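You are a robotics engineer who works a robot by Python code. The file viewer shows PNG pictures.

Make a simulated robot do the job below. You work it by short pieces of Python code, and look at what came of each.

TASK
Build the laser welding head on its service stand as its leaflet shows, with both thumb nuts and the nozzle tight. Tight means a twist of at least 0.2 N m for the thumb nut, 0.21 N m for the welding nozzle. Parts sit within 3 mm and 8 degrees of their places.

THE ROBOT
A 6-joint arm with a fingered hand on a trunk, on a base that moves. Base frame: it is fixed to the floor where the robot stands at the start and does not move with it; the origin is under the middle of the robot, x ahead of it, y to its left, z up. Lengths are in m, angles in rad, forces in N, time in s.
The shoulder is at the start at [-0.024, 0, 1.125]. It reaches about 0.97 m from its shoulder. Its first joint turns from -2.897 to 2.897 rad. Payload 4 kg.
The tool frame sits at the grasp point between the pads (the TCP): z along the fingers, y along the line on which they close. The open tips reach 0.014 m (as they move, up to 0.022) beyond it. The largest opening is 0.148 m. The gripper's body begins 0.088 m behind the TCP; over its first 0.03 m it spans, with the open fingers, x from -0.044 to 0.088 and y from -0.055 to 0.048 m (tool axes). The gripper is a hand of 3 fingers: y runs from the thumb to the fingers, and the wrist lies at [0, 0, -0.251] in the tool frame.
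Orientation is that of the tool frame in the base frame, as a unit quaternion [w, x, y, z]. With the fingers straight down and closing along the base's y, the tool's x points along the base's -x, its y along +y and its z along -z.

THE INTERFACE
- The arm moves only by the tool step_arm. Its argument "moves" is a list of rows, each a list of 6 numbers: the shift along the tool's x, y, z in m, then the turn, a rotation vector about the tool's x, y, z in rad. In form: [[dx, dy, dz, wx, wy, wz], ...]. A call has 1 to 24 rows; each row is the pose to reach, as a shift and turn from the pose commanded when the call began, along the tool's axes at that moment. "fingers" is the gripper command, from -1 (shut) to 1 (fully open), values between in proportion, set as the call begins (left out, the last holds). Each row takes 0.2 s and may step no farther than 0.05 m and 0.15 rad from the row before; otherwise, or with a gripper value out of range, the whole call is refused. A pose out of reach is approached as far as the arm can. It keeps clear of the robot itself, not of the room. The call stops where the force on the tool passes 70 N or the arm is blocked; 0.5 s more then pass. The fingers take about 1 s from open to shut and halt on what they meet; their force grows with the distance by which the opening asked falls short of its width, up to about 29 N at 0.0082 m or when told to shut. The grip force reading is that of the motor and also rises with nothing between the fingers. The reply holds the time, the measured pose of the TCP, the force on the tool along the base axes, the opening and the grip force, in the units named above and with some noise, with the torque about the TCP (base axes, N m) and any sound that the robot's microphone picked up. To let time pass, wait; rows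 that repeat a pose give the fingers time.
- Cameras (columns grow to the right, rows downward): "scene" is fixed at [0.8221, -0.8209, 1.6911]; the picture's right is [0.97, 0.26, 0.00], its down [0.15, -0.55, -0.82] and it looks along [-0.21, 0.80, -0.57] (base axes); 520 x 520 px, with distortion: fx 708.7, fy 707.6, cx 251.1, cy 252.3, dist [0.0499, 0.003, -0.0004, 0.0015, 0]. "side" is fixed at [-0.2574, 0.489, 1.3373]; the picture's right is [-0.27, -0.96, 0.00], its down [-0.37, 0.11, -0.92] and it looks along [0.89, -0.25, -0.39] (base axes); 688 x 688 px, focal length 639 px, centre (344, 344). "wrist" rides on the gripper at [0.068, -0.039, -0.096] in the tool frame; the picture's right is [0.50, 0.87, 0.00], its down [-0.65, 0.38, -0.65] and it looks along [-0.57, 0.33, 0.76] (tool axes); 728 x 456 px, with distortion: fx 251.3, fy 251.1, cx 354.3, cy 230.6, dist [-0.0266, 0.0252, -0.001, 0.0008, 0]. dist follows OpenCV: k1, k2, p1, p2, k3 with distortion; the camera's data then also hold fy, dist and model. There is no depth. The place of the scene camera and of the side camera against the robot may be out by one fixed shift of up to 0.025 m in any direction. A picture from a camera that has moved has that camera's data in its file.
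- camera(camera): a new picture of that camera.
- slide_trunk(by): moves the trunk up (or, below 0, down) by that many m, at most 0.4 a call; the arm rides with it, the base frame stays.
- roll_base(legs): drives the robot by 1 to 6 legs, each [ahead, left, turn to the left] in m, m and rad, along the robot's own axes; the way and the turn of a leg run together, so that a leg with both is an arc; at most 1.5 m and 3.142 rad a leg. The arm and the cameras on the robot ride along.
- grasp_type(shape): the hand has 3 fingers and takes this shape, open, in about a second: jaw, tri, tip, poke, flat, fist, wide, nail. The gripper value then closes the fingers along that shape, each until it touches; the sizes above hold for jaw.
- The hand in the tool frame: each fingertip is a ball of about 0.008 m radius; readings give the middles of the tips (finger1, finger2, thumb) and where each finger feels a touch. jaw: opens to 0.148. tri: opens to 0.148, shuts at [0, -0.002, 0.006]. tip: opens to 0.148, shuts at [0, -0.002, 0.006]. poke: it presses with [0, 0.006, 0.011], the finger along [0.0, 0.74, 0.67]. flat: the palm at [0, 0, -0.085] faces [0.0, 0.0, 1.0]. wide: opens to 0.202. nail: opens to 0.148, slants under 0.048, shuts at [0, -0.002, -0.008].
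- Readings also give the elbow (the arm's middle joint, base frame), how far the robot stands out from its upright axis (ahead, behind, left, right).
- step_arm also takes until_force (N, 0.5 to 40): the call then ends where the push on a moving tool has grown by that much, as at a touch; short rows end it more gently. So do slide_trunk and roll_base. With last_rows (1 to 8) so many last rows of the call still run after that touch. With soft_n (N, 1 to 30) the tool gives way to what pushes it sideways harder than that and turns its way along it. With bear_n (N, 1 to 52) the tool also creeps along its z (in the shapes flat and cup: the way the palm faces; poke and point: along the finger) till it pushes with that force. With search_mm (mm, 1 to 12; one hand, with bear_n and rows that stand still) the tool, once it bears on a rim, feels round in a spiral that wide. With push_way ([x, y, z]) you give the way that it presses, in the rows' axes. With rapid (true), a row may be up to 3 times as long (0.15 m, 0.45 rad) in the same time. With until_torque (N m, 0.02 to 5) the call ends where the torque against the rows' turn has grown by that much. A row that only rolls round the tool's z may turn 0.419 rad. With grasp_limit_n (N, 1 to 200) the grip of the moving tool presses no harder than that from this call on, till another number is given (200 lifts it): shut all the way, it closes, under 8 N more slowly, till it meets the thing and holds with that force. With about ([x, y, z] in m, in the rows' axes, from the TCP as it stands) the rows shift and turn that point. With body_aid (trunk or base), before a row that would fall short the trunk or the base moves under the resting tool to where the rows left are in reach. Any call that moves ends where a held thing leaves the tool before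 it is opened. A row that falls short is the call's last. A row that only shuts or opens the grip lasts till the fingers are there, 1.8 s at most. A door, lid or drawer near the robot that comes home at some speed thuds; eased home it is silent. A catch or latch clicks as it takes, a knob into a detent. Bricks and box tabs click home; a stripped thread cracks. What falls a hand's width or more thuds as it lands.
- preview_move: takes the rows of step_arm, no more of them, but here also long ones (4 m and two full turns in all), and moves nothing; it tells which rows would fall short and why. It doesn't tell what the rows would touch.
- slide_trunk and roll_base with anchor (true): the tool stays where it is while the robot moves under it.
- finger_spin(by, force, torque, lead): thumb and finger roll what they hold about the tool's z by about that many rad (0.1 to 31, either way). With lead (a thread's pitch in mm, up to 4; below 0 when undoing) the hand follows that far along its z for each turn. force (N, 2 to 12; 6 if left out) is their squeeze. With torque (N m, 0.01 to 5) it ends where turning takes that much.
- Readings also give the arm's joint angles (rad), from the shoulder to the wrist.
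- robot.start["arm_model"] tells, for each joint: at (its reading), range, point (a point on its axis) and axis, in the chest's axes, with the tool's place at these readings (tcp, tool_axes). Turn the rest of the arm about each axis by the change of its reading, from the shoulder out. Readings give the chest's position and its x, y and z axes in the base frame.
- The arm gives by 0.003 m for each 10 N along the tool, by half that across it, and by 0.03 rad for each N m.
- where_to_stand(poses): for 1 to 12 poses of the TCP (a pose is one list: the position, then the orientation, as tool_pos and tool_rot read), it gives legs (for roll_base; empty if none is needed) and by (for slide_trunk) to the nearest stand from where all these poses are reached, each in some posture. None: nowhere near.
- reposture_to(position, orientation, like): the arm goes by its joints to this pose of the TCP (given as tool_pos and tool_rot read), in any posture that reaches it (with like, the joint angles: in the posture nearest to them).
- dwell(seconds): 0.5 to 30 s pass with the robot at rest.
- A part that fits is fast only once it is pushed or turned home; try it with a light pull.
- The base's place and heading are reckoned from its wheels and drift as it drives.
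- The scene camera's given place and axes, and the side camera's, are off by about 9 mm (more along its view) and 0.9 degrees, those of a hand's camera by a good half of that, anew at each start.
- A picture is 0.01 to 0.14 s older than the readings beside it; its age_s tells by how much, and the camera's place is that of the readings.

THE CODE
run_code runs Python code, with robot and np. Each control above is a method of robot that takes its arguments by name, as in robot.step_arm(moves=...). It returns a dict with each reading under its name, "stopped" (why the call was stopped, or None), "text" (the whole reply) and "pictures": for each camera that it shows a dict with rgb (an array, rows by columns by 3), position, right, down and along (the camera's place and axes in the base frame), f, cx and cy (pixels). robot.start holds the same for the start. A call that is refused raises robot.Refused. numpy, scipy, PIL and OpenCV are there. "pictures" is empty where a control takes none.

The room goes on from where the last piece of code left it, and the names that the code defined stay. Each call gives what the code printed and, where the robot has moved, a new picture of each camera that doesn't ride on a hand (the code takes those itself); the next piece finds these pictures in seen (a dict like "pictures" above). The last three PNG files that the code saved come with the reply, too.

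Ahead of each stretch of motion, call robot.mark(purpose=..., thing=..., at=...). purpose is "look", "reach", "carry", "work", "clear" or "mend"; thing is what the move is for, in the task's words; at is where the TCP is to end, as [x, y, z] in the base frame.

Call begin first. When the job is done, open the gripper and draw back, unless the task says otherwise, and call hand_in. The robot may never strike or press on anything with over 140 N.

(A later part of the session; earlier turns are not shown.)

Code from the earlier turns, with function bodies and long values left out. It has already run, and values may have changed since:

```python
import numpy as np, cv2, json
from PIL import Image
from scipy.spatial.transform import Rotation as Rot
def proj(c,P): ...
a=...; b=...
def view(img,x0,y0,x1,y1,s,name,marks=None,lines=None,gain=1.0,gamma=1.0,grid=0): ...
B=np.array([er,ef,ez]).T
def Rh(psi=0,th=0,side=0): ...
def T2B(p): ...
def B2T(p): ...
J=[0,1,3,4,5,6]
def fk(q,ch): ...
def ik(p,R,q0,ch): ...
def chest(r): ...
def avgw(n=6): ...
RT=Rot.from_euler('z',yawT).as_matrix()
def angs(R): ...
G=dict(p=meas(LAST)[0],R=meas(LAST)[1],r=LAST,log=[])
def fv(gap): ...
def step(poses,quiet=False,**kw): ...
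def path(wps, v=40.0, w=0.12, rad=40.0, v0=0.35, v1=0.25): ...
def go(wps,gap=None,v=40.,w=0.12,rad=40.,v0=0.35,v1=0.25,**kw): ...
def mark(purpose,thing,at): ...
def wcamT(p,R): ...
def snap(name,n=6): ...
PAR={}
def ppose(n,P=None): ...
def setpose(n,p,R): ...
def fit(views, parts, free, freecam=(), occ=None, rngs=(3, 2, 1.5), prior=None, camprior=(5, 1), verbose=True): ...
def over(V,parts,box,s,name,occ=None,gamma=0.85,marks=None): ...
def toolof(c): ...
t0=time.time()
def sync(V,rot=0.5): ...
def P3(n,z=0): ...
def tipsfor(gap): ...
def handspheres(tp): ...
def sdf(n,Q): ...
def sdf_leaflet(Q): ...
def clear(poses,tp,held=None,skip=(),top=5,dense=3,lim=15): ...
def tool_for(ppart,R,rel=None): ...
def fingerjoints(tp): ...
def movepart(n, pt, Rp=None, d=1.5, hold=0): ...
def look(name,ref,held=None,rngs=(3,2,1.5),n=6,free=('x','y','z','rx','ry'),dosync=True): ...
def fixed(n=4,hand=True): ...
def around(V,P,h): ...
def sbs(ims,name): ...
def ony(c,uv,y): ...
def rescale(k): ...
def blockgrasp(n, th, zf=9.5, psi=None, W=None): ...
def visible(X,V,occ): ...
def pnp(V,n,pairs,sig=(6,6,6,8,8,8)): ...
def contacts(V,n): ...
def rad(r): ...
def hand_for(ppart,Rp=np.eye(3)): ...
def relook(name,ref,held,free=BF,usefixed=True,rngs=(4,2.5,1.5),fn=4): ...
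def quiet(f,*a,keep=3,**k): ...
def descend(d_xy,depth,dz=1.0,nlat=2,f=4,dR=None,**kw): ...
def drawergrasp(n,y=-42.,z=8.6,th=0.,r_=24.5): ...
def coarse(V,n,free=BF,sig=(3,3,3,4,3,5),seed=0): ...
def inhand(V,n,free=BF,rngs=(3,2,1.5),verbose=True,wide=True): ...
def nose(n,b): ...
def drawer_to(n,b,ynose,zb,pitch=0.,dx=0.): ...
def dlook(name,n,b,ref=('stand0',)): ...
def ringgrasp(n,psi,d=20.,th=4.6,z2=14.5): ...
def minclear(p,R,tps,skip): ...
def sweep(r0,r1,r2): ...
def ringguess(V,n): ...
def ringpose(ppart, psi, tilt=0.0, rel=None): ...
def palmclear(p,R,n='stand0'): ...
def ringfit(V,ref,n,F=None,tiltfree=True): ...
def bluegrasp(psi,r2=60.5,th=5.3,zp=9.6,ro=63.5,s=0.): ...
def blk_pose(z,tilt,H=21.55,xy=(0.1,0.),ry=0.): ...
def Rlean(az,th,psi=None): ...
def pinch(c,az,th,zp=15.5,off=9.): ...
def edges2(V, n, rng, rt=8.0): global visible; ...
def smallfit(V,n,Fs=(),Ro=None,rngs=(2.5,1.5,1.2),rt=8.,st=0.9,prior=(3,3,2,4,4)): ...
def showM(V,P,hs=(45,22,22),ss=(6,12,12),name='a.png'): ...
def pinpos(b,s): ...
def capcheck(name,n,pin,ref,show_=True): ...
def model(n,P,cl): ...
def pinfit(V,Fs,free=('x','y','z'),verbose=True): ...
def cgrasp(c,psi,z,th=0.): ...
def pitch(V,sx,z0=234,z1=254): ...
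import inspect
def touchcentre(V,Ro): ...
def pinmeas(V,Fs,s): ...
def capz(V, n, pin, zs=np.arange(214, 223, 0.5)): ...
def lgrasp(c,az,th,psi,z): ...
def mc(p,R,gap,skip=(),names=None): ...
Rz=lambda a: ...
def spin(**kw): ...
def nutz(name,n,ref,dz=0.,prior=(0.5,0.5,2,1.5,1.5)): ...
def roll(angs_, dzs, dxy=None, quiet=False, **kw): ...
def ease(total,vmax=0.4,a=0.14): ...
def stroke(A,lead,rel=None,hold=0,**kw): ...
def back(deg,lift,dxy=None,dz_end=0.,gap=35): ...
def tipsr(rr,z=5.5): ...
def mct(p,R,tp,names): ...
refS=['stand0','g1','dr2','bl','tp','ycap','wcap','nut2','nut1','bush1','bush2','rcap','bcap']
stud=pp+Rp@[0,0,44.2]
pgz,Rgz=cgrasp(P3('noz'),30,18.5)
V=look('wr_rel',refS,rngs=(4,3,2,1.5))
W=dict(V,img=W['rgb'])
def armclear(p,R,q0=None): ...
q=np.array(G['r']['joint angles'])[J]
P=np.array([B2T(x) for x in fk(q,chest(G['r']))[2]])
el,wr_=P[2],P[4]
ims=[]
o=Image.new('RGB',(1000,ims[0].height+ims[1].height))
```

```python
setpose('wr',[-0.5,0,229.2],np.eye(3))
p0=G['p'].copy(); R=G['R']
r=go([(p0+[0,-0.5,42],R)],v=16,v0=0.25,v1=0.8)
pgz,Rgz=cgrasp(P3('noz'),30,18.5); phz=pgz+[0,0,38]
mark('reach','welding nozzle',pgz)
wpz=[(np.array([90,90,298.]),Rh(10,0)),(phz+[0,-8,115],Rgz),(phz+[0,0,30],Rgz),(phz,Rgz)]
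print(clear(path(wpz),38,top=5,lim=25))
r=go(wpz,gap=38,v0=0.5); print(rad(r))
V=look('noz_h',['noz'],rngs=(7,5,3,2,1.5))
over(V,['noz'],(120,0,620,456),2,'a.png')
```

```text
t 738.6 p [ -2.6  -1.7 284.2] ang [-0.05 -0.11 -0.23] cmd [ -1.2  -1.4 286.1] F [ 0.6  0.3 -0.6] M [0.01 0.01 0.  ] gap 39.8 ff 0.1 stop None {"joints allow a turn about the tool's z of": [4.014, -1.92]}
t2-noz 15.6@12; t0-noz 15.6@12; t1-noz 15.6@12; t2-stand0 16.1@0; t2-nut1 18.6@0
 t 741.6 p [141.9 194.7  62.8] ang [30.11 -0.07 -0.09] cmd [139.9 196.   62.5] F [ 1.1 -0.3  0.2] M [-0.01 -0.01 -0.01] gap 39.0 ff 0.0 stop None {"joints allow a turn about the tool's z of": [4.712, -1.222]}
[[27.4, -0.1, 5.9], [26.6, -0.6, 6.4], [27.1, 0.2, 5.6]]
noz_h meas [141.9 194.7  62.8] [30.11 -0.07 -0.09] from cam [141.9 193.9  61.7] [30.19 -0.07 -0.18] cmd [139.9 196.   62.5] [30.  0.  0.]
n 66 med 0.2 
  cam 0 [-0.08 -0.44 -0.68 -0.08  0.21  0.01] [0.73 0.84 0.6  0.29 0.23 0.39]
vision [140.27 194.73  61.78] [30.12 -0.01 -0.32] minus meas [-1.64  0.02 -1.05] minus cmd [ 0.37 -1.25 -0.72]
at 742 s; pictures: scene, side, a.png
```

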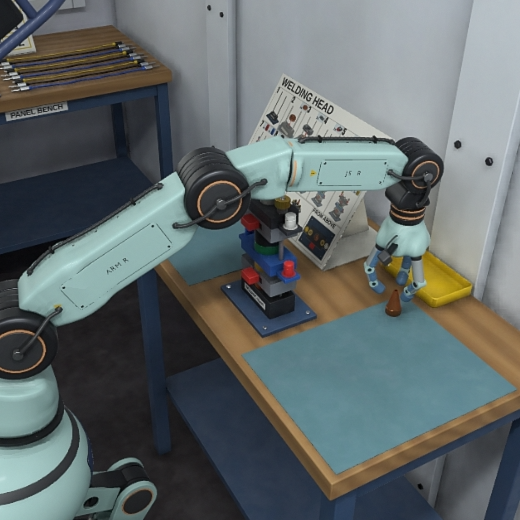

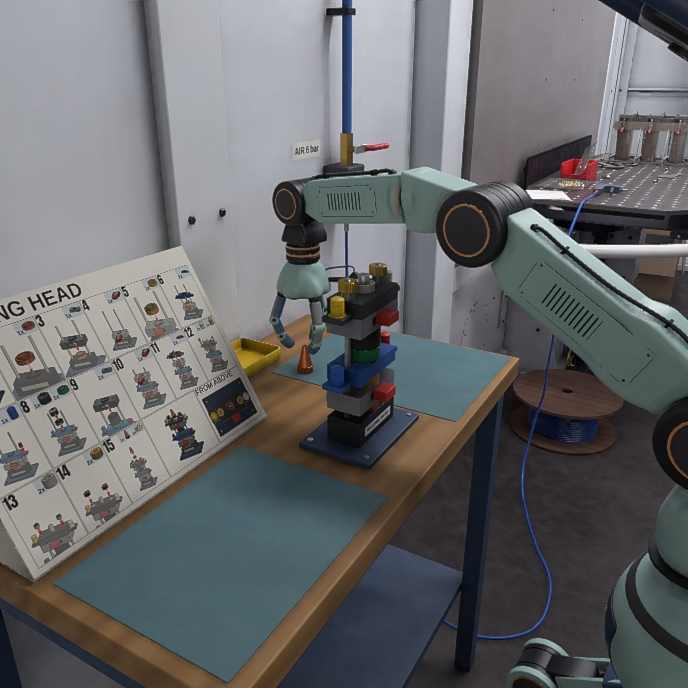

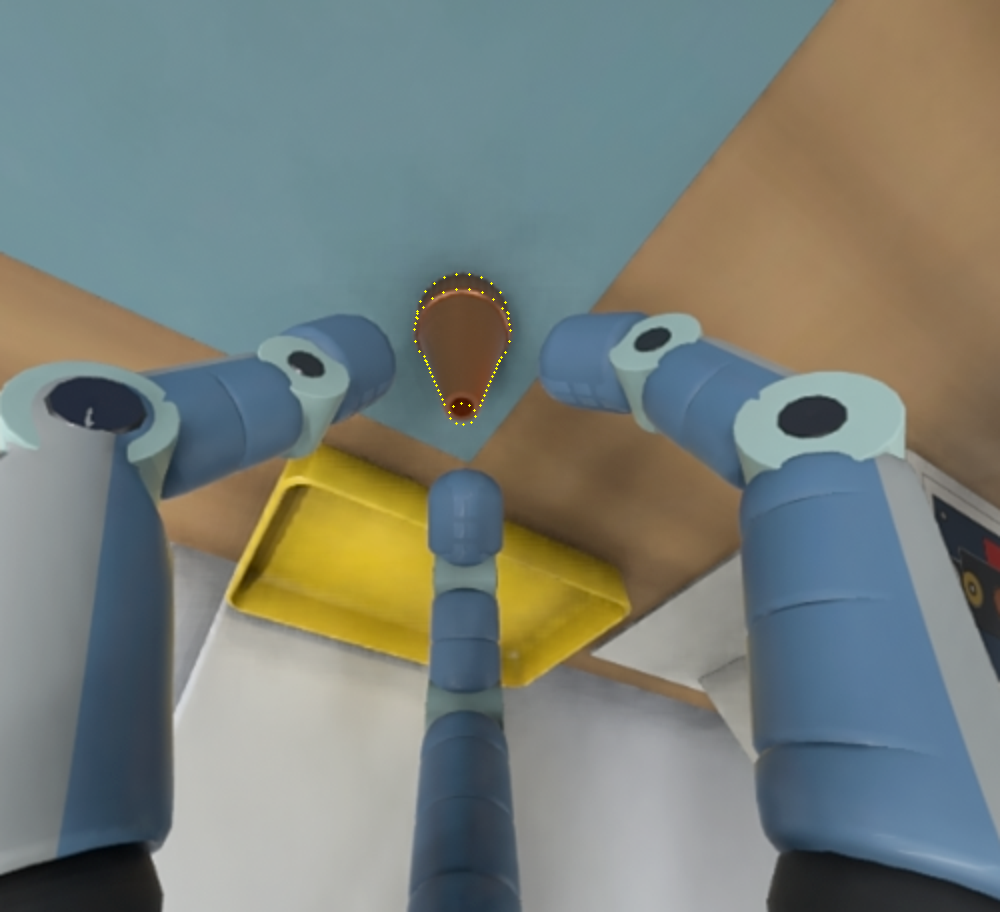

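```python
G['F']=fixed(8)
fit([V]+G['F'],['noz'],['noz.x','noz.y','nozzle.H','nozzle.R2','nozzle.R1','nozzle.h','nozzle.Ro'],freecam=[0],rngs=(4,3,2,1.5),camprior=(2,0.3)); sync(V)
ims=[over(W,['noz'],around(W,P3('noz')+[0,0,26],h),s,None,gamma=0.7) for W,h,s in zip([V]+G['F'],(50,22,22),(6,13,13))]; sbs(ims,'a.png')
```

```text
n 195 med 0.14 noz.x=139.66(0.22) noz.y=196.21(0.19) nozzle.H=51.55(0.38) nozzle.R2=3.54(0.13) nozzle.R1=13.55(0.23) nozzle.h=12.60(0.34) nozzle.Ro=14.62(0.14)
  cam 0 [-0.12  0.36 -0.29 -0.    0.08 -0.  ] [0.7  0.85 0.98 0.24 0.21 0.3 ]
vision [140.03 195.09  61.53] [30.11  0.03 -0.38] minus meas [-1.88  0.38 -1.3 ] minus cmd [ 0.13 -0.89 -0.97]
at 742 s; pictures: a.png
```

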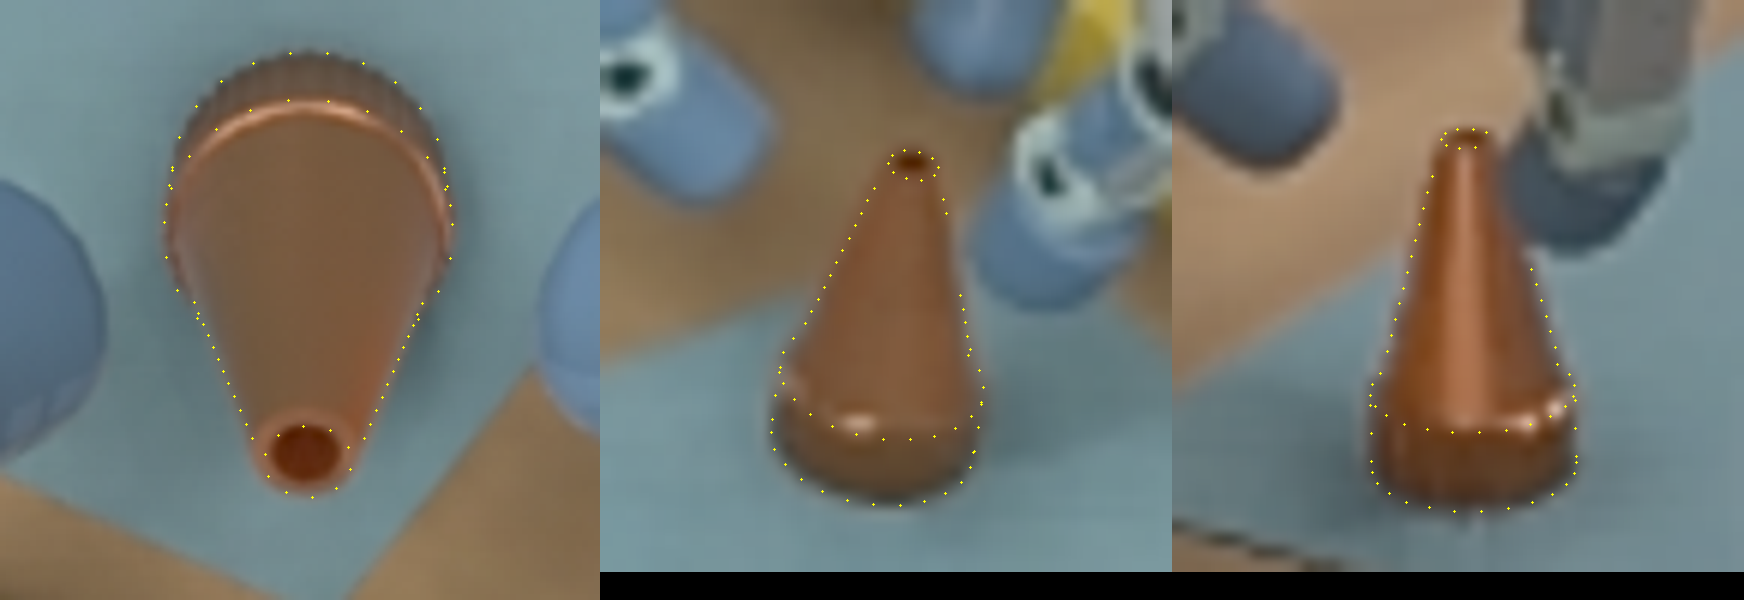

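```python
PAR['nozzle.R2']=4.45; PAR['nozzle.H']=50.4; PAR['nozzle.R1']=13.4
fit([V]+G['F'],['noz'],['noz.x','noz.y','nozzle.H','nozzle.R2','nozzle.R1'],freecam=[0],rngs=(1.5,1.2),camprior=(1,0.2)); sync(V)
pgz=P3('noz')+[0,0,24.0]; Rgz=Rh(30,0)
r=go([(pgz+[0,-0.3,0],Rgz)],v=11,until_force=5)
V=look('noz_g',['noz'],rngs=(5,3,2,1.5)); print('off',(G['p']-pgz).round(2)); contacts(V,'noz')
over(V,['noz'],(220,80,520,330),3,'a.png')
```

```text
n 191 med 0.14 noz.x=139.68(0.22) noz.y=196.23(0.18) nozzle.H=50.77(0.48) nozzle.R2=3.99(0.22) nozzle.R1=13.38(0.23)
  cam 0 [ 0.03 -0.01  0.21 -0.01 -0.01 -0.  ] [0.47 0.52 0.63 0.17 0.16 0.2 ]
vision [140.07 195.06  61.72] [30.11  0.01 -0.38] minus meas [-1.84  0.36 -1.1 ] minus cmd [ 0.17 -0.91 -0.78]
 t 743.6 p [141.2 198.4  22.8] ang [30.11  0.1   0.5 ] cmd [139.7 195.9  24. ] F [-0.1 -0.  -0.1] M [0.01 0.   0.03] gap 39.0 ff 0.1 stop None {"joints allow a turn about the tool's z of": [4.712, -1.222]}
noz_g meas [141.2 198.4  22.8] [30.11  0.1   0.5 ] from cam [140.6 197.5  22.4] [30.14  0.23  0.29] cmd [139.7 195.9  24. ] [30.  0.  0.]
n 61 med 0.25 
  cam 0 [ 0.43  1.07 -1.64  0.04  0.09 -0.04] [0.59 0.65 0.38 0.3  0.25 0.39]
vision [140.5  197.92  21.91] [30.04  0.2   0.2 ] minus meas [-0.73 -0.53 -0.91] minus cmd [ 0.82  1.99 -2.09]
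off [ 0.82  1.69 -2.09]
tips in part [[-12.8, -22.1, 15.9], [-13.0, 24.5, 15.6], [27.9, 1.5, 16.3]] touch []
at 744 s; pictures: scene, side, a.png
```

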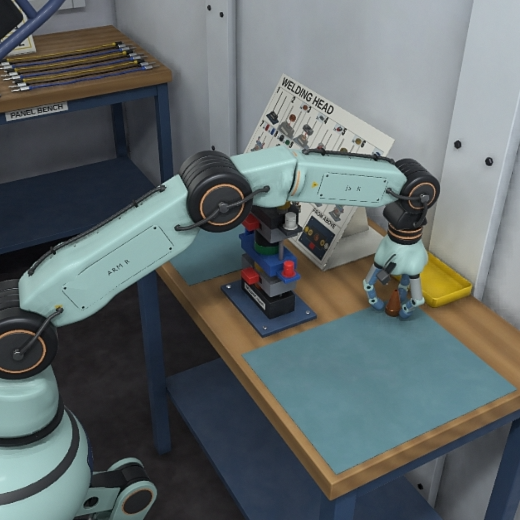

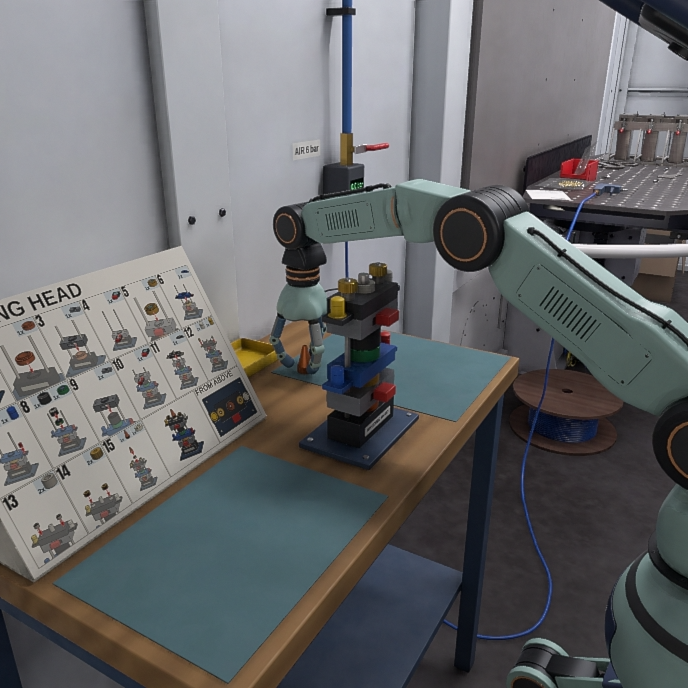

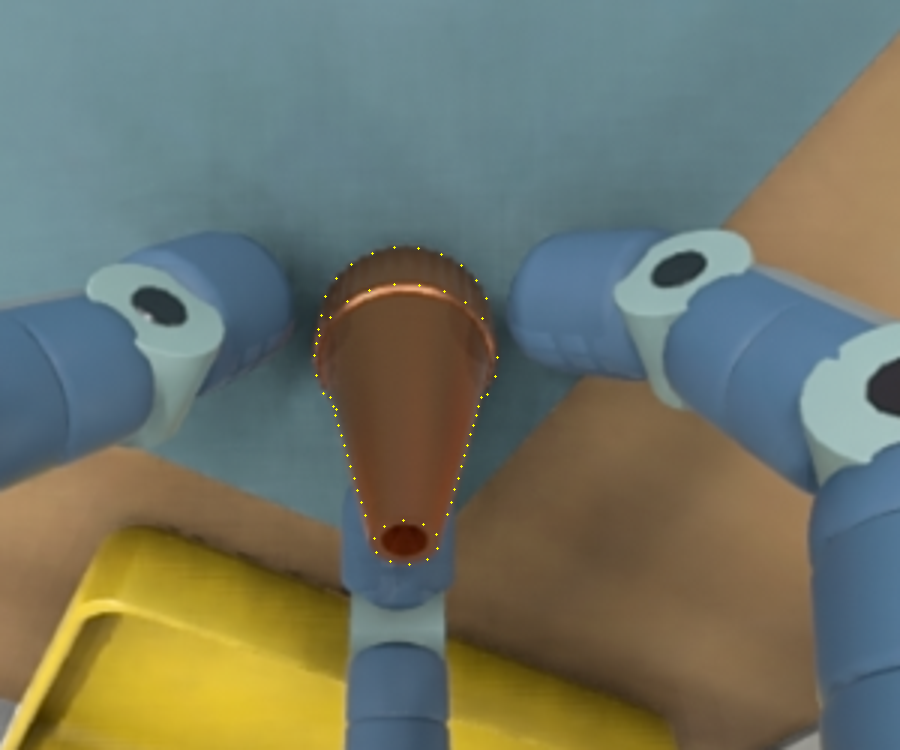

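```python
p0=G['p'].copy(); R=G['R']
r=step([(p0+[-0.5,-1.2,0.6],R)]*5,fingers=fv(15),grasp_limit_n=7); print(rad(r))
V=look('noz_c',['noz'],rngs=(4,3,2,1.5)); contacts(V,'noz')
assert sum(t is not None for t in r.get('touch',[]))==3
mark('carry','welding nozzle',[0,0,271])
r=step([(G['p']+[0,0,z],G['R']) for z in (1.5,4,7,9)],fingers=fv(13),grasp_limit_n=9); print(rad(r))
V1=snap('noz_l'); G['F']=fixed(6)
ims=[view(W['img'],300,150,410,300,4,None,gamma=0.8) for W in (V,V1)]+[view(W['img'],*around(W,P3('noz')+[0,0,26],h),s,None,gamma=0.7) for W,h,s in zip(G['F'],(25,25),(9,9))]; sbs(ims,'a.png')
```

```text
t 744.7 p [141.1 195.5  23.4] ang [30.11  0.12  0.34] cmd [140.  196.7  22.5] F [-0.8  1.1 -0.1] M [ 0.01 -0.01 -0.03] gap 24.9 ff 4.9 stop None {'mean force': [0.13, 0.32, 0.24], 'touch': [[0.0108, 0.0054, 0.0081], [-0.0121, 0.0062, 0.009], [-0.0003, -0.0117, 0.0072]], "joints allow a turn about the tool's z of": [4.712, -1.222]}
[[17.6, 0.0, 4.8], [18.0, 0.5, 5.1], [19.4, -0.3, 5.2]]
noz_c meas [141.1 195.5  23.4] [30.11  0.12  0.34] from cam [140.8 196.1  22.5] [30.19  0.27  0.29] cmd [140.  196.7  22.5] [30.06  0.15  0.23]
n 46 med 0.2 
  cam 0 [-0.5  -0.34 -0.1   0.1  -0.07  0.03] [0.62 0.68 0.41 0.31 0.28 0.39]
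vision [139.96 196.16  22.65] [30.15  0.23  0.4 ] minus meas [-1.09  0.62 -0.77] minus cmd [-0.04 -0.55  0.14]
tips in part [[-8.5, -15.3, 17.7], [-8.3, 15.7, 17.6], [19.7, 0.3, 17.5]] touch [[-5.1, -10.8, 14.5], [-5.9, 12.1, 13.7], [12.0, 0.3, 15.5]]
 t 746.0 p [140.3 196.8  32.8] ang [30.11  0.1   0.5 ] cmd [140.  196.2  31.7] F [ 0.5 -0.5 -1. ] M [ 0.   -0.01  0.03] gap 23.0 ff 8.4 stop None {'touch': [[0.0102, 0.0061, 0.0075], [-0.011, 0.0056, 0.0065], [0.0, -0.0119, 0.0069]], "joints allow a turn about the tool's z of": [4.712, -1.222]}
[[17.5, -0.6, 5.2], [18.0, 0.5, 5.1], [17.8, 0.7, 5.6]]
noz_l meas [140.3 196.8  32.8] [30.11  0.1   0.5 ] from cam [141.  196.7  32.9] [30.1   0.16  0.26] cmd [140.  196.2  31.7] [30.13  0.21  0.34]
at 746 s; pictures: scene, side, a.png
```

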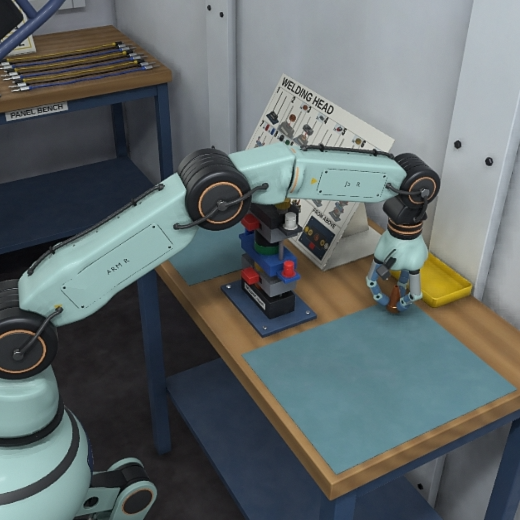

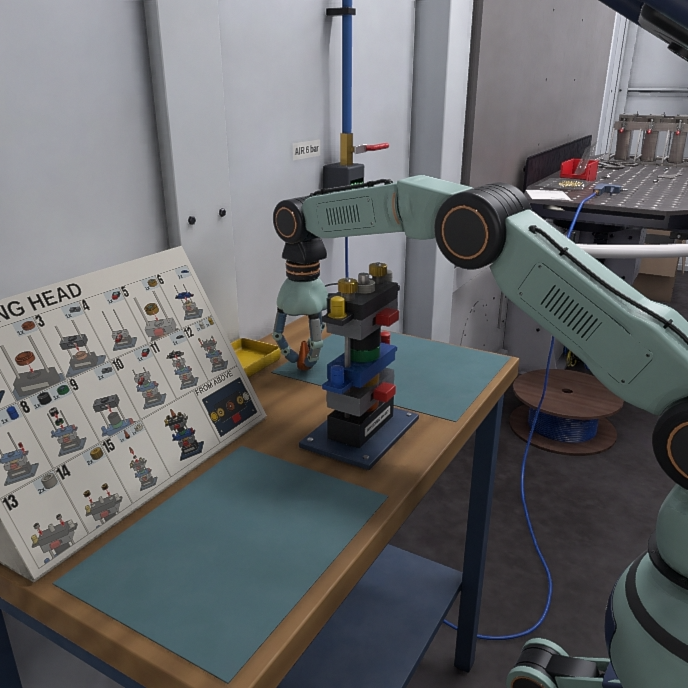

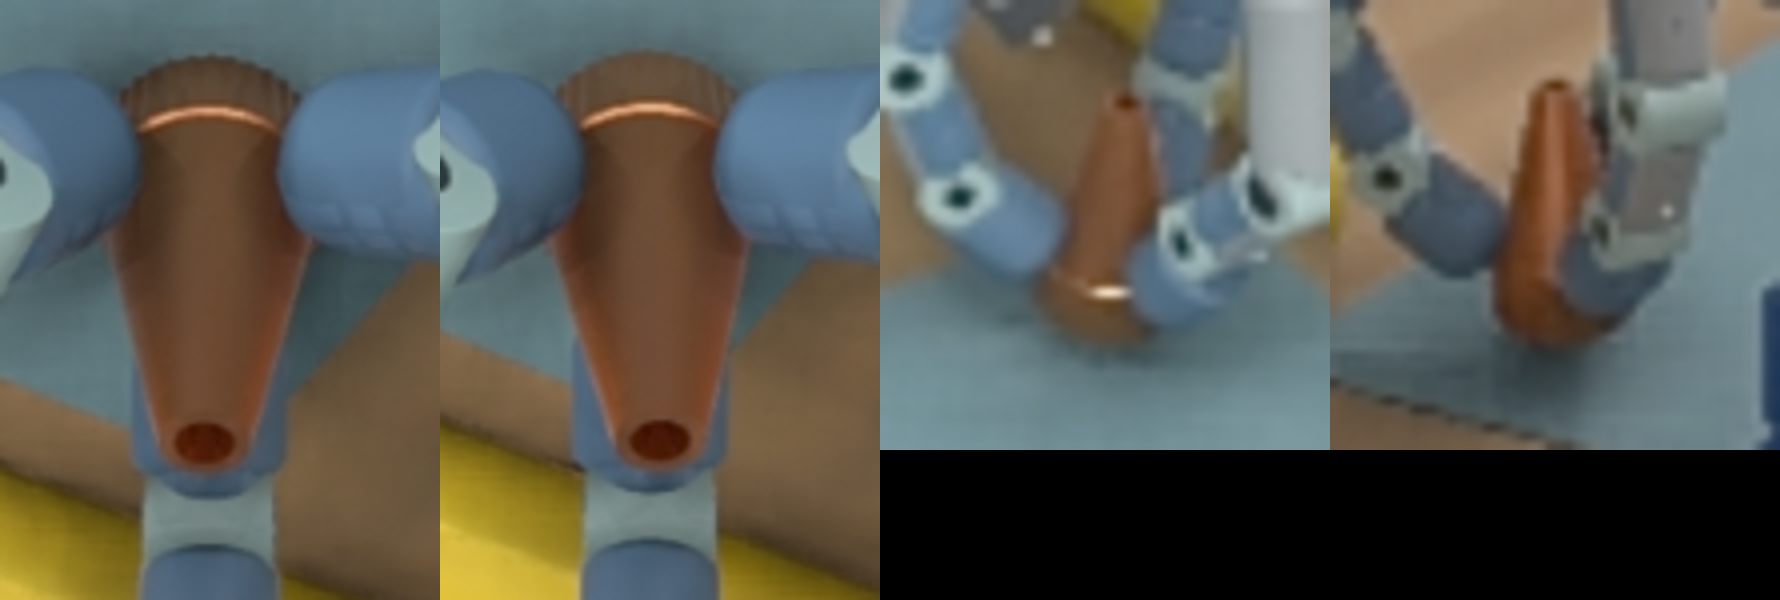

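```python
import time
def nozfit(V,Fs,prior=(2,2,2,4,4)):
    t=V['r'].get('touch',[]); V['r']=dict(V['r'],touch=[]); smallfit(V,'noz',Fs,prior=prior,rngs=(4,2.5,1.5,1.2)); V['r']['touch']=t
    pp,Rp=ppose('noz'); p,R=toolof(V['cam']); print('tilt in hand',(B.T@(R.T@Rp[:,2])*57.3).round(1)[:2])
V1['cam']=wcamT(G['p'],G['R']); setpose('noz',P3('noz')+[0,0,8.6],np.eye(3)); nozfit(V1,G['F'])
a=robot.camera(camera='wrist'); t0=a['t']; time.sleep(2.5); b=robot.camera(camera='wrist'); print(t0,b['t'])
V2=snap('noz_l2'); V2['cam']=V1['cam']; nozfit(V2,G['F'])
ims=[view(W['img'],300,150,410,300,5,None,gamma=0.8) for W in (V1,V2)]; sbs(ims,'a.png')
```

```text
noz pts [48, 47, 43] [140.34 196.13   8.01  -0.47  -2.78] sd [0.15 0.15 0.27 0.32 0.29] rel [ 0.17 -0.3  23.64]
tilt in hand [-1.8  2. ]
Traceback (most recent call last):
  File "code296", line 6, in <module>
    a=robot.camera(camera='wrist'); t0=a['t']; time.sleep(2.5); b=robot.camera(camera='wrist'); print(t0,b['t'])
                                       ~^^^^^
KeyError: 't'
at 746 s; pictures: none, as the robot has not moved
```

```python
time.sleep(2.5)
V2=snap('noz_l2'); V2['cam']=V1['cam']; nozfit(V2,G['F'])
ims=[view(W['img'],300,150,410,300,5,None,gamma=0.8) for W in (V1,V2)]; sbs(ims,'a.png')
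print(np.abs(V1['img'][150:300,300:410].astype(float)-V2['img'][150:300,300:410]).mean())
```

```text
noz_l2 meas [140.3 196.8  32.8] [30.11  0.1   0.5 ] from cam [141.  196.7  32.9] [30.1   0.16  0.26] cmd [140.  196.2  31.7] [30.13  0.21  0.34]
noz pts [48, 47, 43] [140.35 196.13   7.98  -0.51  -2.8 ] sd [0.14 0.15 0.27 0.3  0.29] rel [ 0.18 -0.31 23.67]
tilt in hand [-1.8  2.1]
2.7710707070707072
at 746 s; pictures: a.png
```

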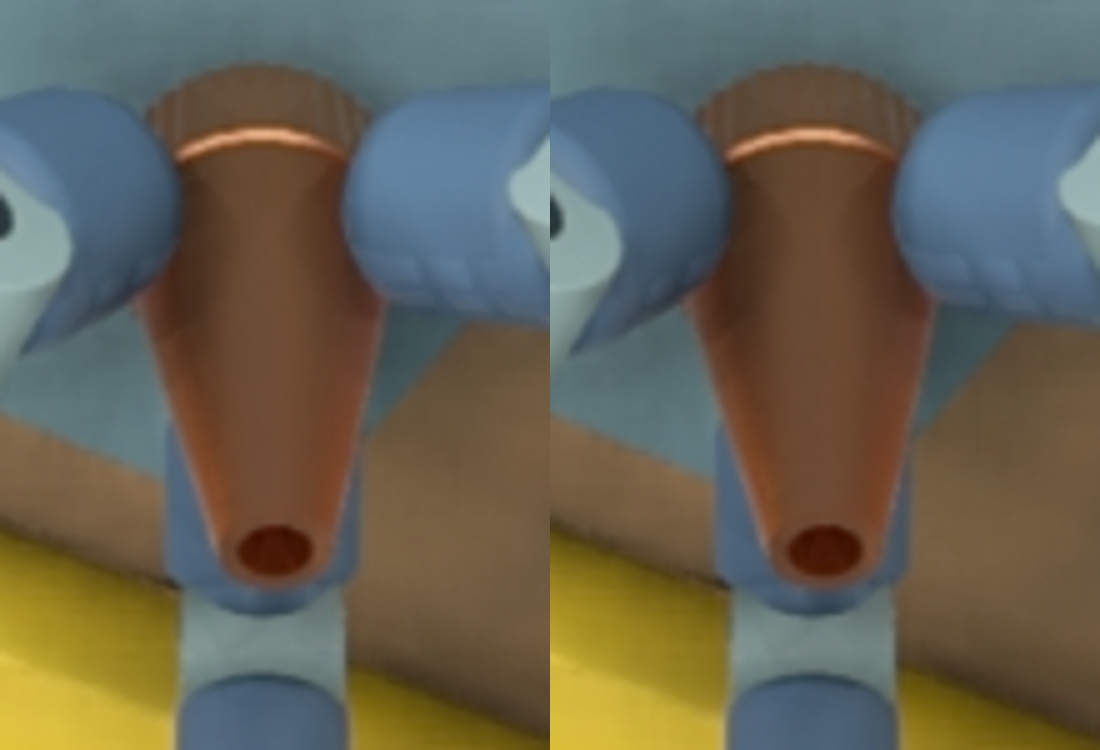

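```python
ph,Rhh=hand_for(stud+[0,0,7.0],Rz(30)); print(ph,angs(Rhh))
wps=[(G['p']+[-2,-4,70],G['R']),(np.array([75,110,305.]),Rh(48,0)),(ph+[8,20,26],Rhh),(ph,Rhh)]
ps=path(wps,v=32,rad=40); tp=np.array(G['r']['fingertips'])*1000
print(len(ps),clear(ps[1:],tp,held='noz',top=8,lim=25))
r=go(wps,v=32,rad=40,v0=0.2,v1=0.2); print(rad(r))
refS=refS+['wr'] if 'wr' not in refS else refS
V=look('noz_hov',refS,rngs=(6,4,2.5,1.5)); G['F']=fixed(6)
p,R=toolof(V['cam']); setpose('noz',p+R@G['rel'][0],R@G['rel'][1])
nozfit(V,G['F'],prior=(1.5,1.5,1.5,3,3)); showM(V,P3('noz')+[0,0,15],hs=(70,30,30),ss=(4,9,9)); contacts(V,'noz'); print('off',P3('noz')-stud)
```

```text
[ -0.1308  -0.0986 282.2422] [60.12  2.05 -1.82]
17 HELD-tp 9.6@15; HELD-nut2 16.2@15; HELD-nut1 17.6@15; t2-tp 17.8@15; HELD-wr 18.3@15; t2-nut1 18.8@15; t0-tp 18.8@15; t1-tp 19.5@15
 t 749.9 p [  0.    1.3 283.1] ang [59.69  1.65 -1.69] cmd [ -0.1  -0.1 282.2] F [-1.1 -0.2 -1.4] M [ 0.02 -0.01 -0.02] gap 23.0 ff 9.2 stop None {'touch': [[0.0099, 0.0047, 0.0067], [-0.0116, 0.0052, 0.0067], [-0.0001, -0.012, 0.0061]], "joints allow a turn about the tool's z of": [5.061, -0.873]}
[[16.5, -0.2, 4.8], [18.1, 0.8, 4.9], [17.8, 0.7, 5.6]]
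noz_hov meas [  0.    1.3 283.1] [59.69  1.65 -1.69] from cam [  0.    1.1 283.7] [59.69  1.73 -1.82] cmd [ -0.1  -0.1 282.2] [60.12  2.05 -1.82]
n 402 med 0.39 
  cam 0 [-0.17  1.97  2.46 -0.19  0.02  0.04] [0.19 0.14 0.17 0.04 0.07 0.07]
vision [ -0.3    2.05 285.07] [59.87  1.73 -1.95] minus meas [-0.31  0.71  1.95] minus cmd [-0.17  2.15  2.83]
noz pts [43, 39, 44] [ -1.52   2.44 259.81  -0.82  -0.6 ] sd [0.15 0.17 0.16 0.32 0.32] rel [ 0.59  0.49 25.29]
tilt in hand [-1.5  2.7]
tips in part [[-7.4, -15.7, 20.4], [-7.7, 14.8, 21.2], [18.4, -1.9, 18.8]] touch [[-4.1, -11.1, 18.5], [-4.6, 10.4, 19.1], [12.6, -1.1, 18.6]]
off [-0.6375  2.7743  8.221 ]
at 750 s; pictures: scene, side, a.png
```

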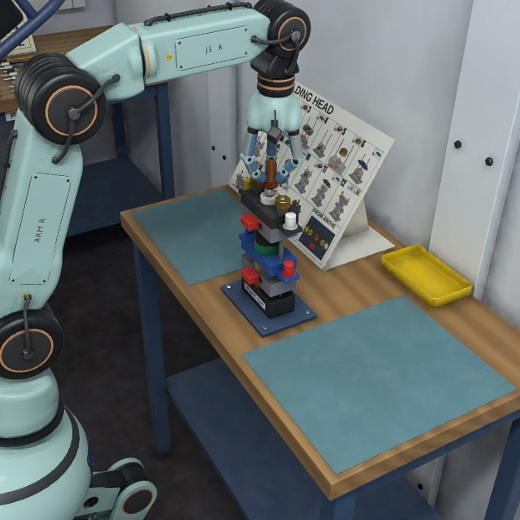

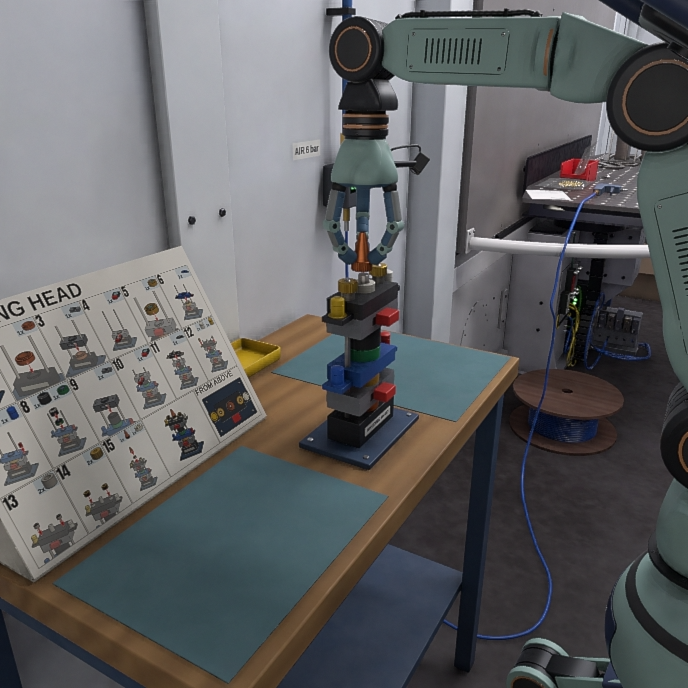

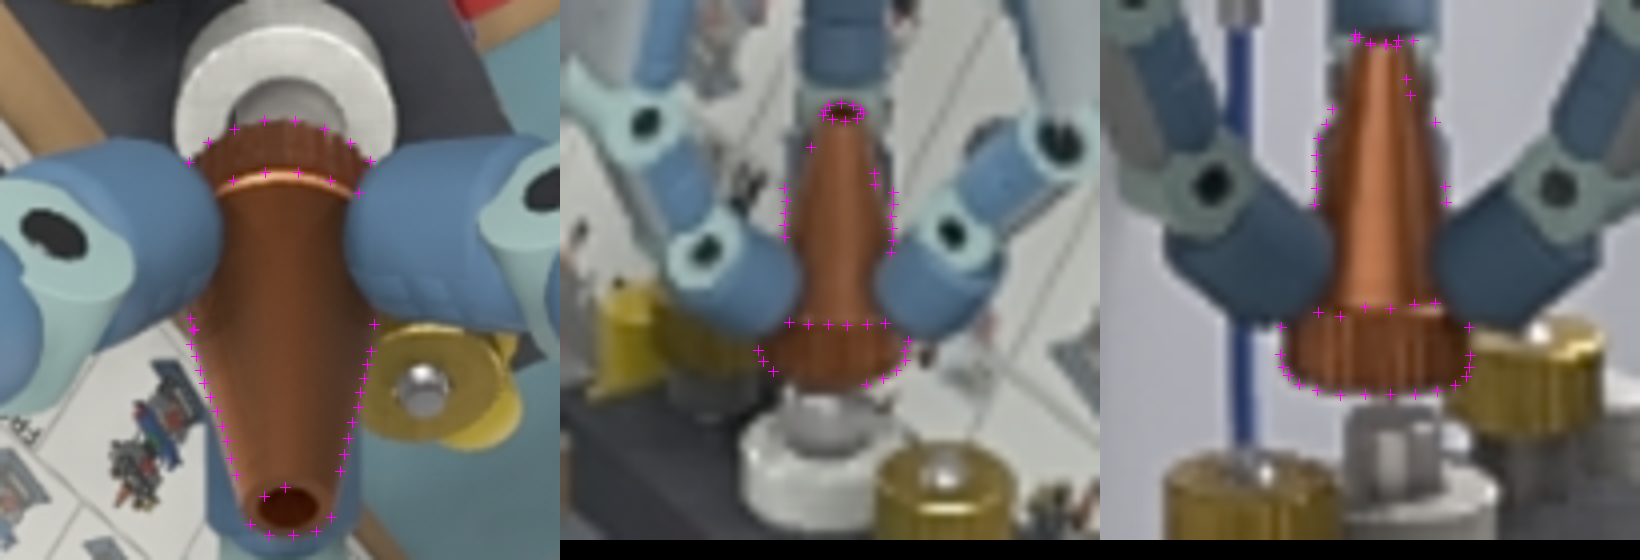

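```python
stud=np.array([-0.7,0.0,251.7])
pp,Rp=ppose('noz'); tgt=pp+(stud-pp)*[0.75,0.75,0]; tgt[2]=stud[2]+2.6
zax=Rp[:,2]; Rt=Rot.from_rotvec(np.cross(zax,[0,0,1.])*0.6).as_matrix()@Rp
r=step(movepart('noz',tgt,Rt,d=2.0,hold=1),until_force=3)
V=look('noz_h2',refS,rngs=(5,3,2,1.5)); G['F']=fixed(6)
p,R=toolof(V['cam']); setpose('noz',p+R@G['rel'][0],R@G['rel'][1])
nozfit(V,G['F'],prior=(1.5,1.5,1.5,3,3)); showM(V,P3('noz')+[0,0,10],hs=(70,30,30),ss=(4,9,9)); print('off',P3('noz')-stud)
```

```text
t 750.8 p [ -0.2  -1.4 278.4] ang [60.24  2.23 -1.8 ] cmd [  0.5  -0.  279.6] F [ 0.1  0.1 -2. ] M [ 0.01 -0.02 -0.03] gap 23.0 ff 9.5 stop None {'touch': [[0.0102, 0.005, 0.006], [-0.0105, 0.0055, 0.0069], [0.0001, -0.012, 0.0065]], "joints allow a turn about the tool's z of": [5.061, -0.873]}
noz_h2 meas [ -0.2  -1.4 278.4] [60.24  2.23 -1.8 ] from cam [ -0.   -2.2 278.9] [60.16  2.28 -1.97] cmd [  0.5  -0.  279.6] [59.87  2.33 -1.62]
n 411 med 0.41 
  cam 0 [ 0.42  0.64  1.24 -0.14  0.16  0.47] [0.17 0.12 0.15 0.04 0.06 0.06]
vision [  0.14  -0.84 280.53] [60.56  2.34 -2.  ] minus meas [0.31 0.58 2.1 ] minus cmd [-0.33 -0.84  0.97]
noz pts [44, 40, 48] [ -1.4   -0.26 255.14  -0.58  -0.17] sd [0.18 0.16 0.16 0.28 0.34] rel [ 0.64  0.59 25.42]
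tilt in hand [-1.6  2.8]
off [-0.6959 -0.2608  3.4413]
at 751 s; pictures: scene, side, a.png
```

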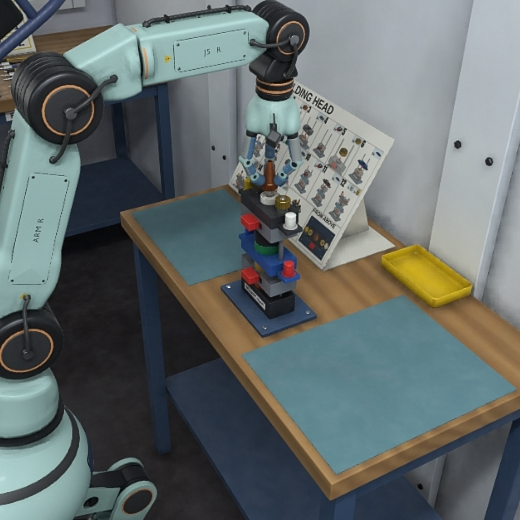

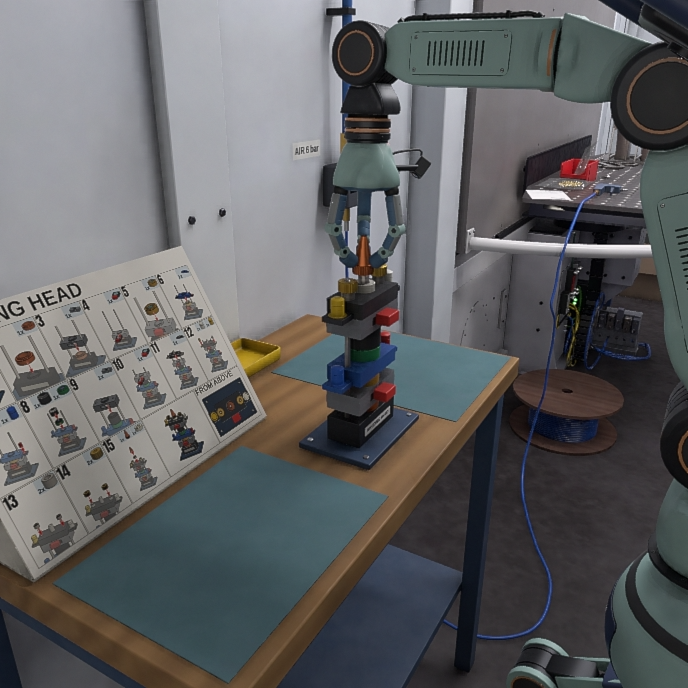

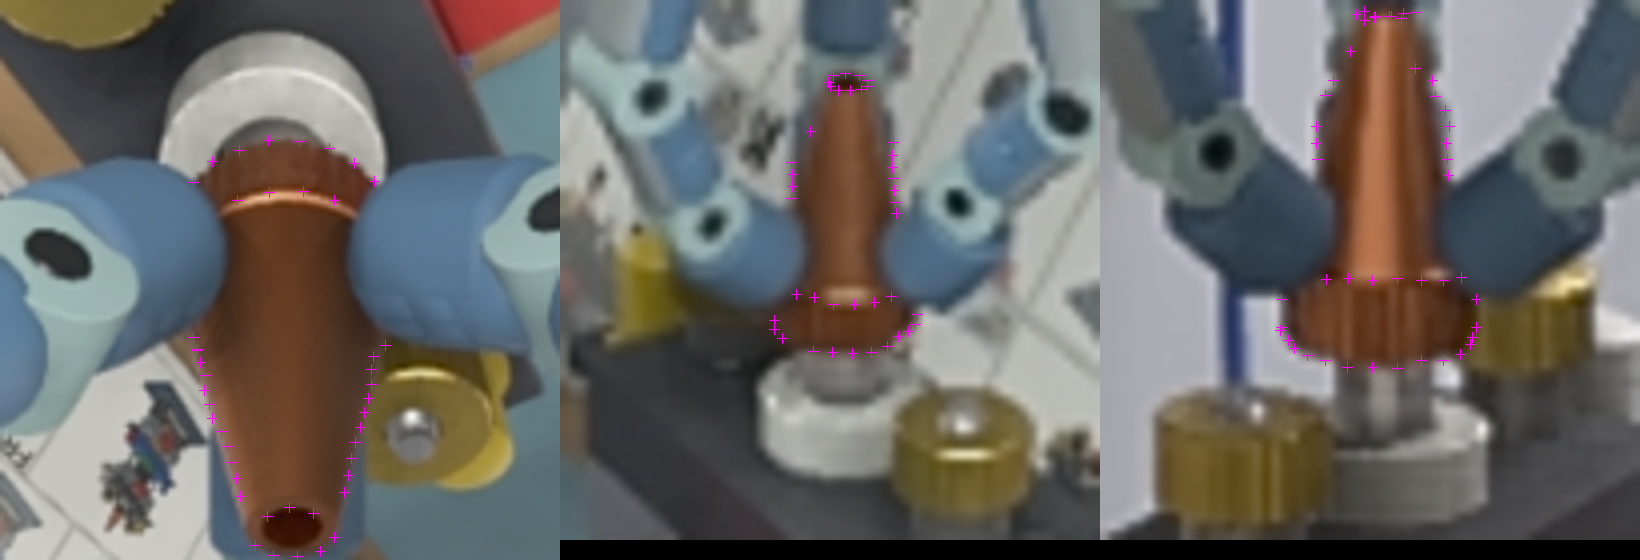

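```python
p0=G['p'].copy(); R=G['R']; d=np.array([0.5,0.3,0])
zs=[0.5,1.3]+list(np.arange(2.1,14.5,0.8))
r=step([(p0+d+[0,0,-z],R) for z in zs],until_force=3.0); print(rad(r))
V=look('noz_d',refS,rngs=(5,3,2,1.5)); G['F']=fixed(6)
p,R=toolof(V['cam']); setpose('noz',p+R@G['rel'][0],R@G['rel'][1])
nozfit(V,G['F'],prior=(1.5,1.5,1.5,3,3)); showM(V,P3('noz')+[0,0,10],hs=(70,30,30),ss=(4,9,9)); print('off',P3('noz')-stud); contacts(V,'noz')
```

```text
t 752.5 p [  0.6  -0.2 276.7] ang [60.17  2.23 -1.8 ] cmd [  0.6  -0.2 276.7] F [-0.1 -0.7  0.9] M [-0.04 -0.02 -0.01] gap 21.2 ff 9.6 stop stopped in row 6: the force on the tool changed by as much as was asked; the commanded pose now lies on the row's line, as far along as the tool got {'touch': [[0.0091, 0.0042, 0.0091], [-0.0093, 0.0048, 0.009], [0.0001, -0.0098, 0.004]], "joints allow a turn about the tool's z of": [5.061, -0.873], 'stopped in row 6': "the force on the tool changed by as much as was asked; the commanded pose now lies on the row's line, as far along as the tool got"}
[[13.2, -1.2, 3.4], [14.6, -0.3, 4.0], [14.2, -0.2, 3.2]]
noz_d meas [  0.6  -0.2 276.7] [60.17  2.23 -1.8 ] from cam [  0.5  -1.5 276.1] [60.16  2.24 -1.94] cmd [  0.6  -0.2 276.7] [60.17  2.23 -1.8 ]
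n 404 med 0.39 
  cam 0 [ 0.05 -0.02  1.15 -0.1   0.09  0.19] [0.18 0.12 0.17 0.04 0.07 0.06]
vision [  0.36  -0.85 277.8 ] [60.36  2.26 -1.98] minus meas [-0.23 -0.64  1.08] minus cmd [-0.23 -0.64  1.08]
noz pts [22, 36, 33] [  0.54  -0.05 251.84  -2.3   -2.89] sd [0.41 0.29 0.23 0.49 0.62] rel [ 1.68 -0.78 25.92]
tilt in hand [-1.4  5.9]
off [ 1.2351 -0.0483  0.1362]
tips in part [[-5.8, -13.9, 22.0], [-7.8, 10.6, 23.4], [14.0, -1.6, 21.7]] touch [[-4.8, -10.6, 16.4], [-5.4, 7.8, 18.0], [9.5, -1.9, 21.2]]
at 753 s; pictures: scene, side, a.png
```

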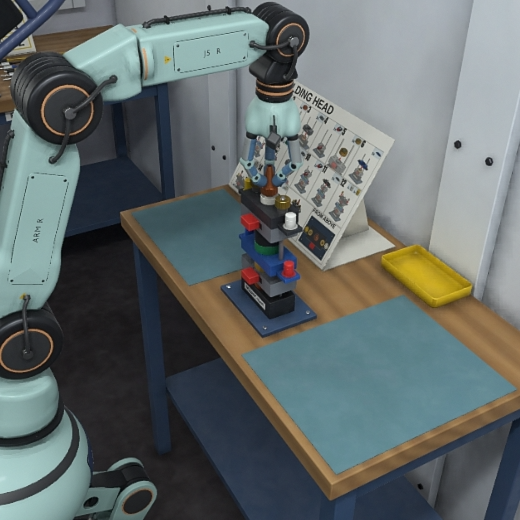

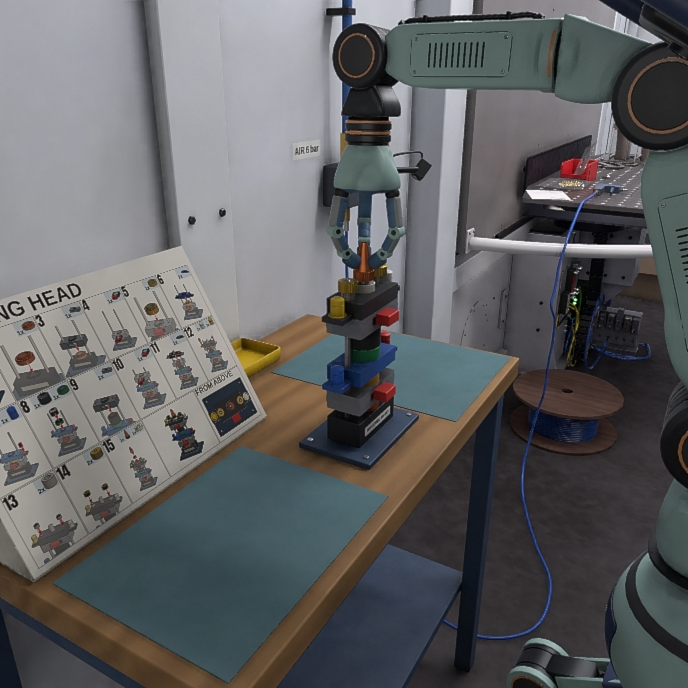

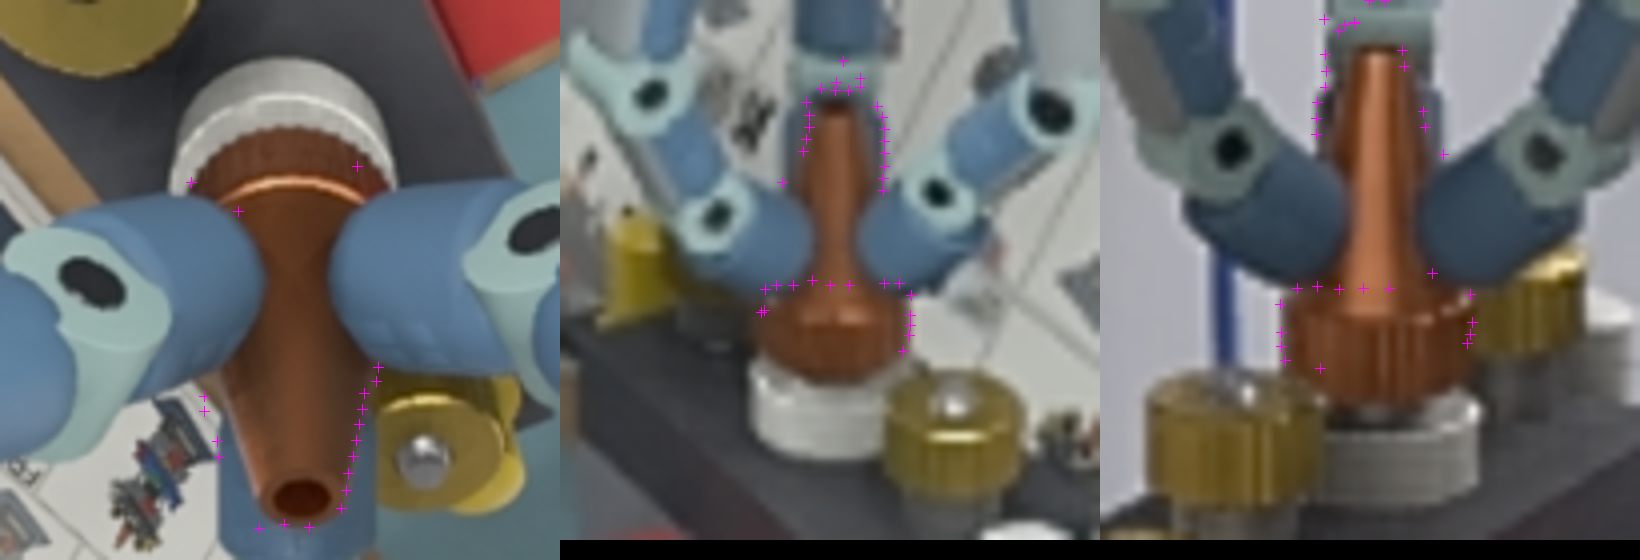

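```python
setpose('noz',[-0.7,0,246.5],np.eye(3))
nozfit(V,G['F'],prior=(1.5,1.5,2,3,3)); showM(V,P3('noz')+[0,0,15],hs=(70,30,30),ss=(4,9,9)); print('off',P3('noz')-stud); contacts(V,'noz')
```

```text
noz pts [39, 44, 39] [ -0.59  -0.38 245.54  -1.18  -2.9 ] sd [0.14 0.16 0.18 0.28 0.3 ] rel [ 1.05 -0.21 32.26]
tilt in hand [-2.4  5.4]
off [ 0.1079 -0.3793 -6.1594]
tips in part [[3.5, -14.3, 28.5], [-10.6, 5.8, 29.6], [14.3, 6.3, 27.8]] touch [[2.6, -11.0, 22.9], [-7.1, 4.5, 24.2], [10.6, 3.8, 27.4]]
at 753 s; pictures: a.png
```

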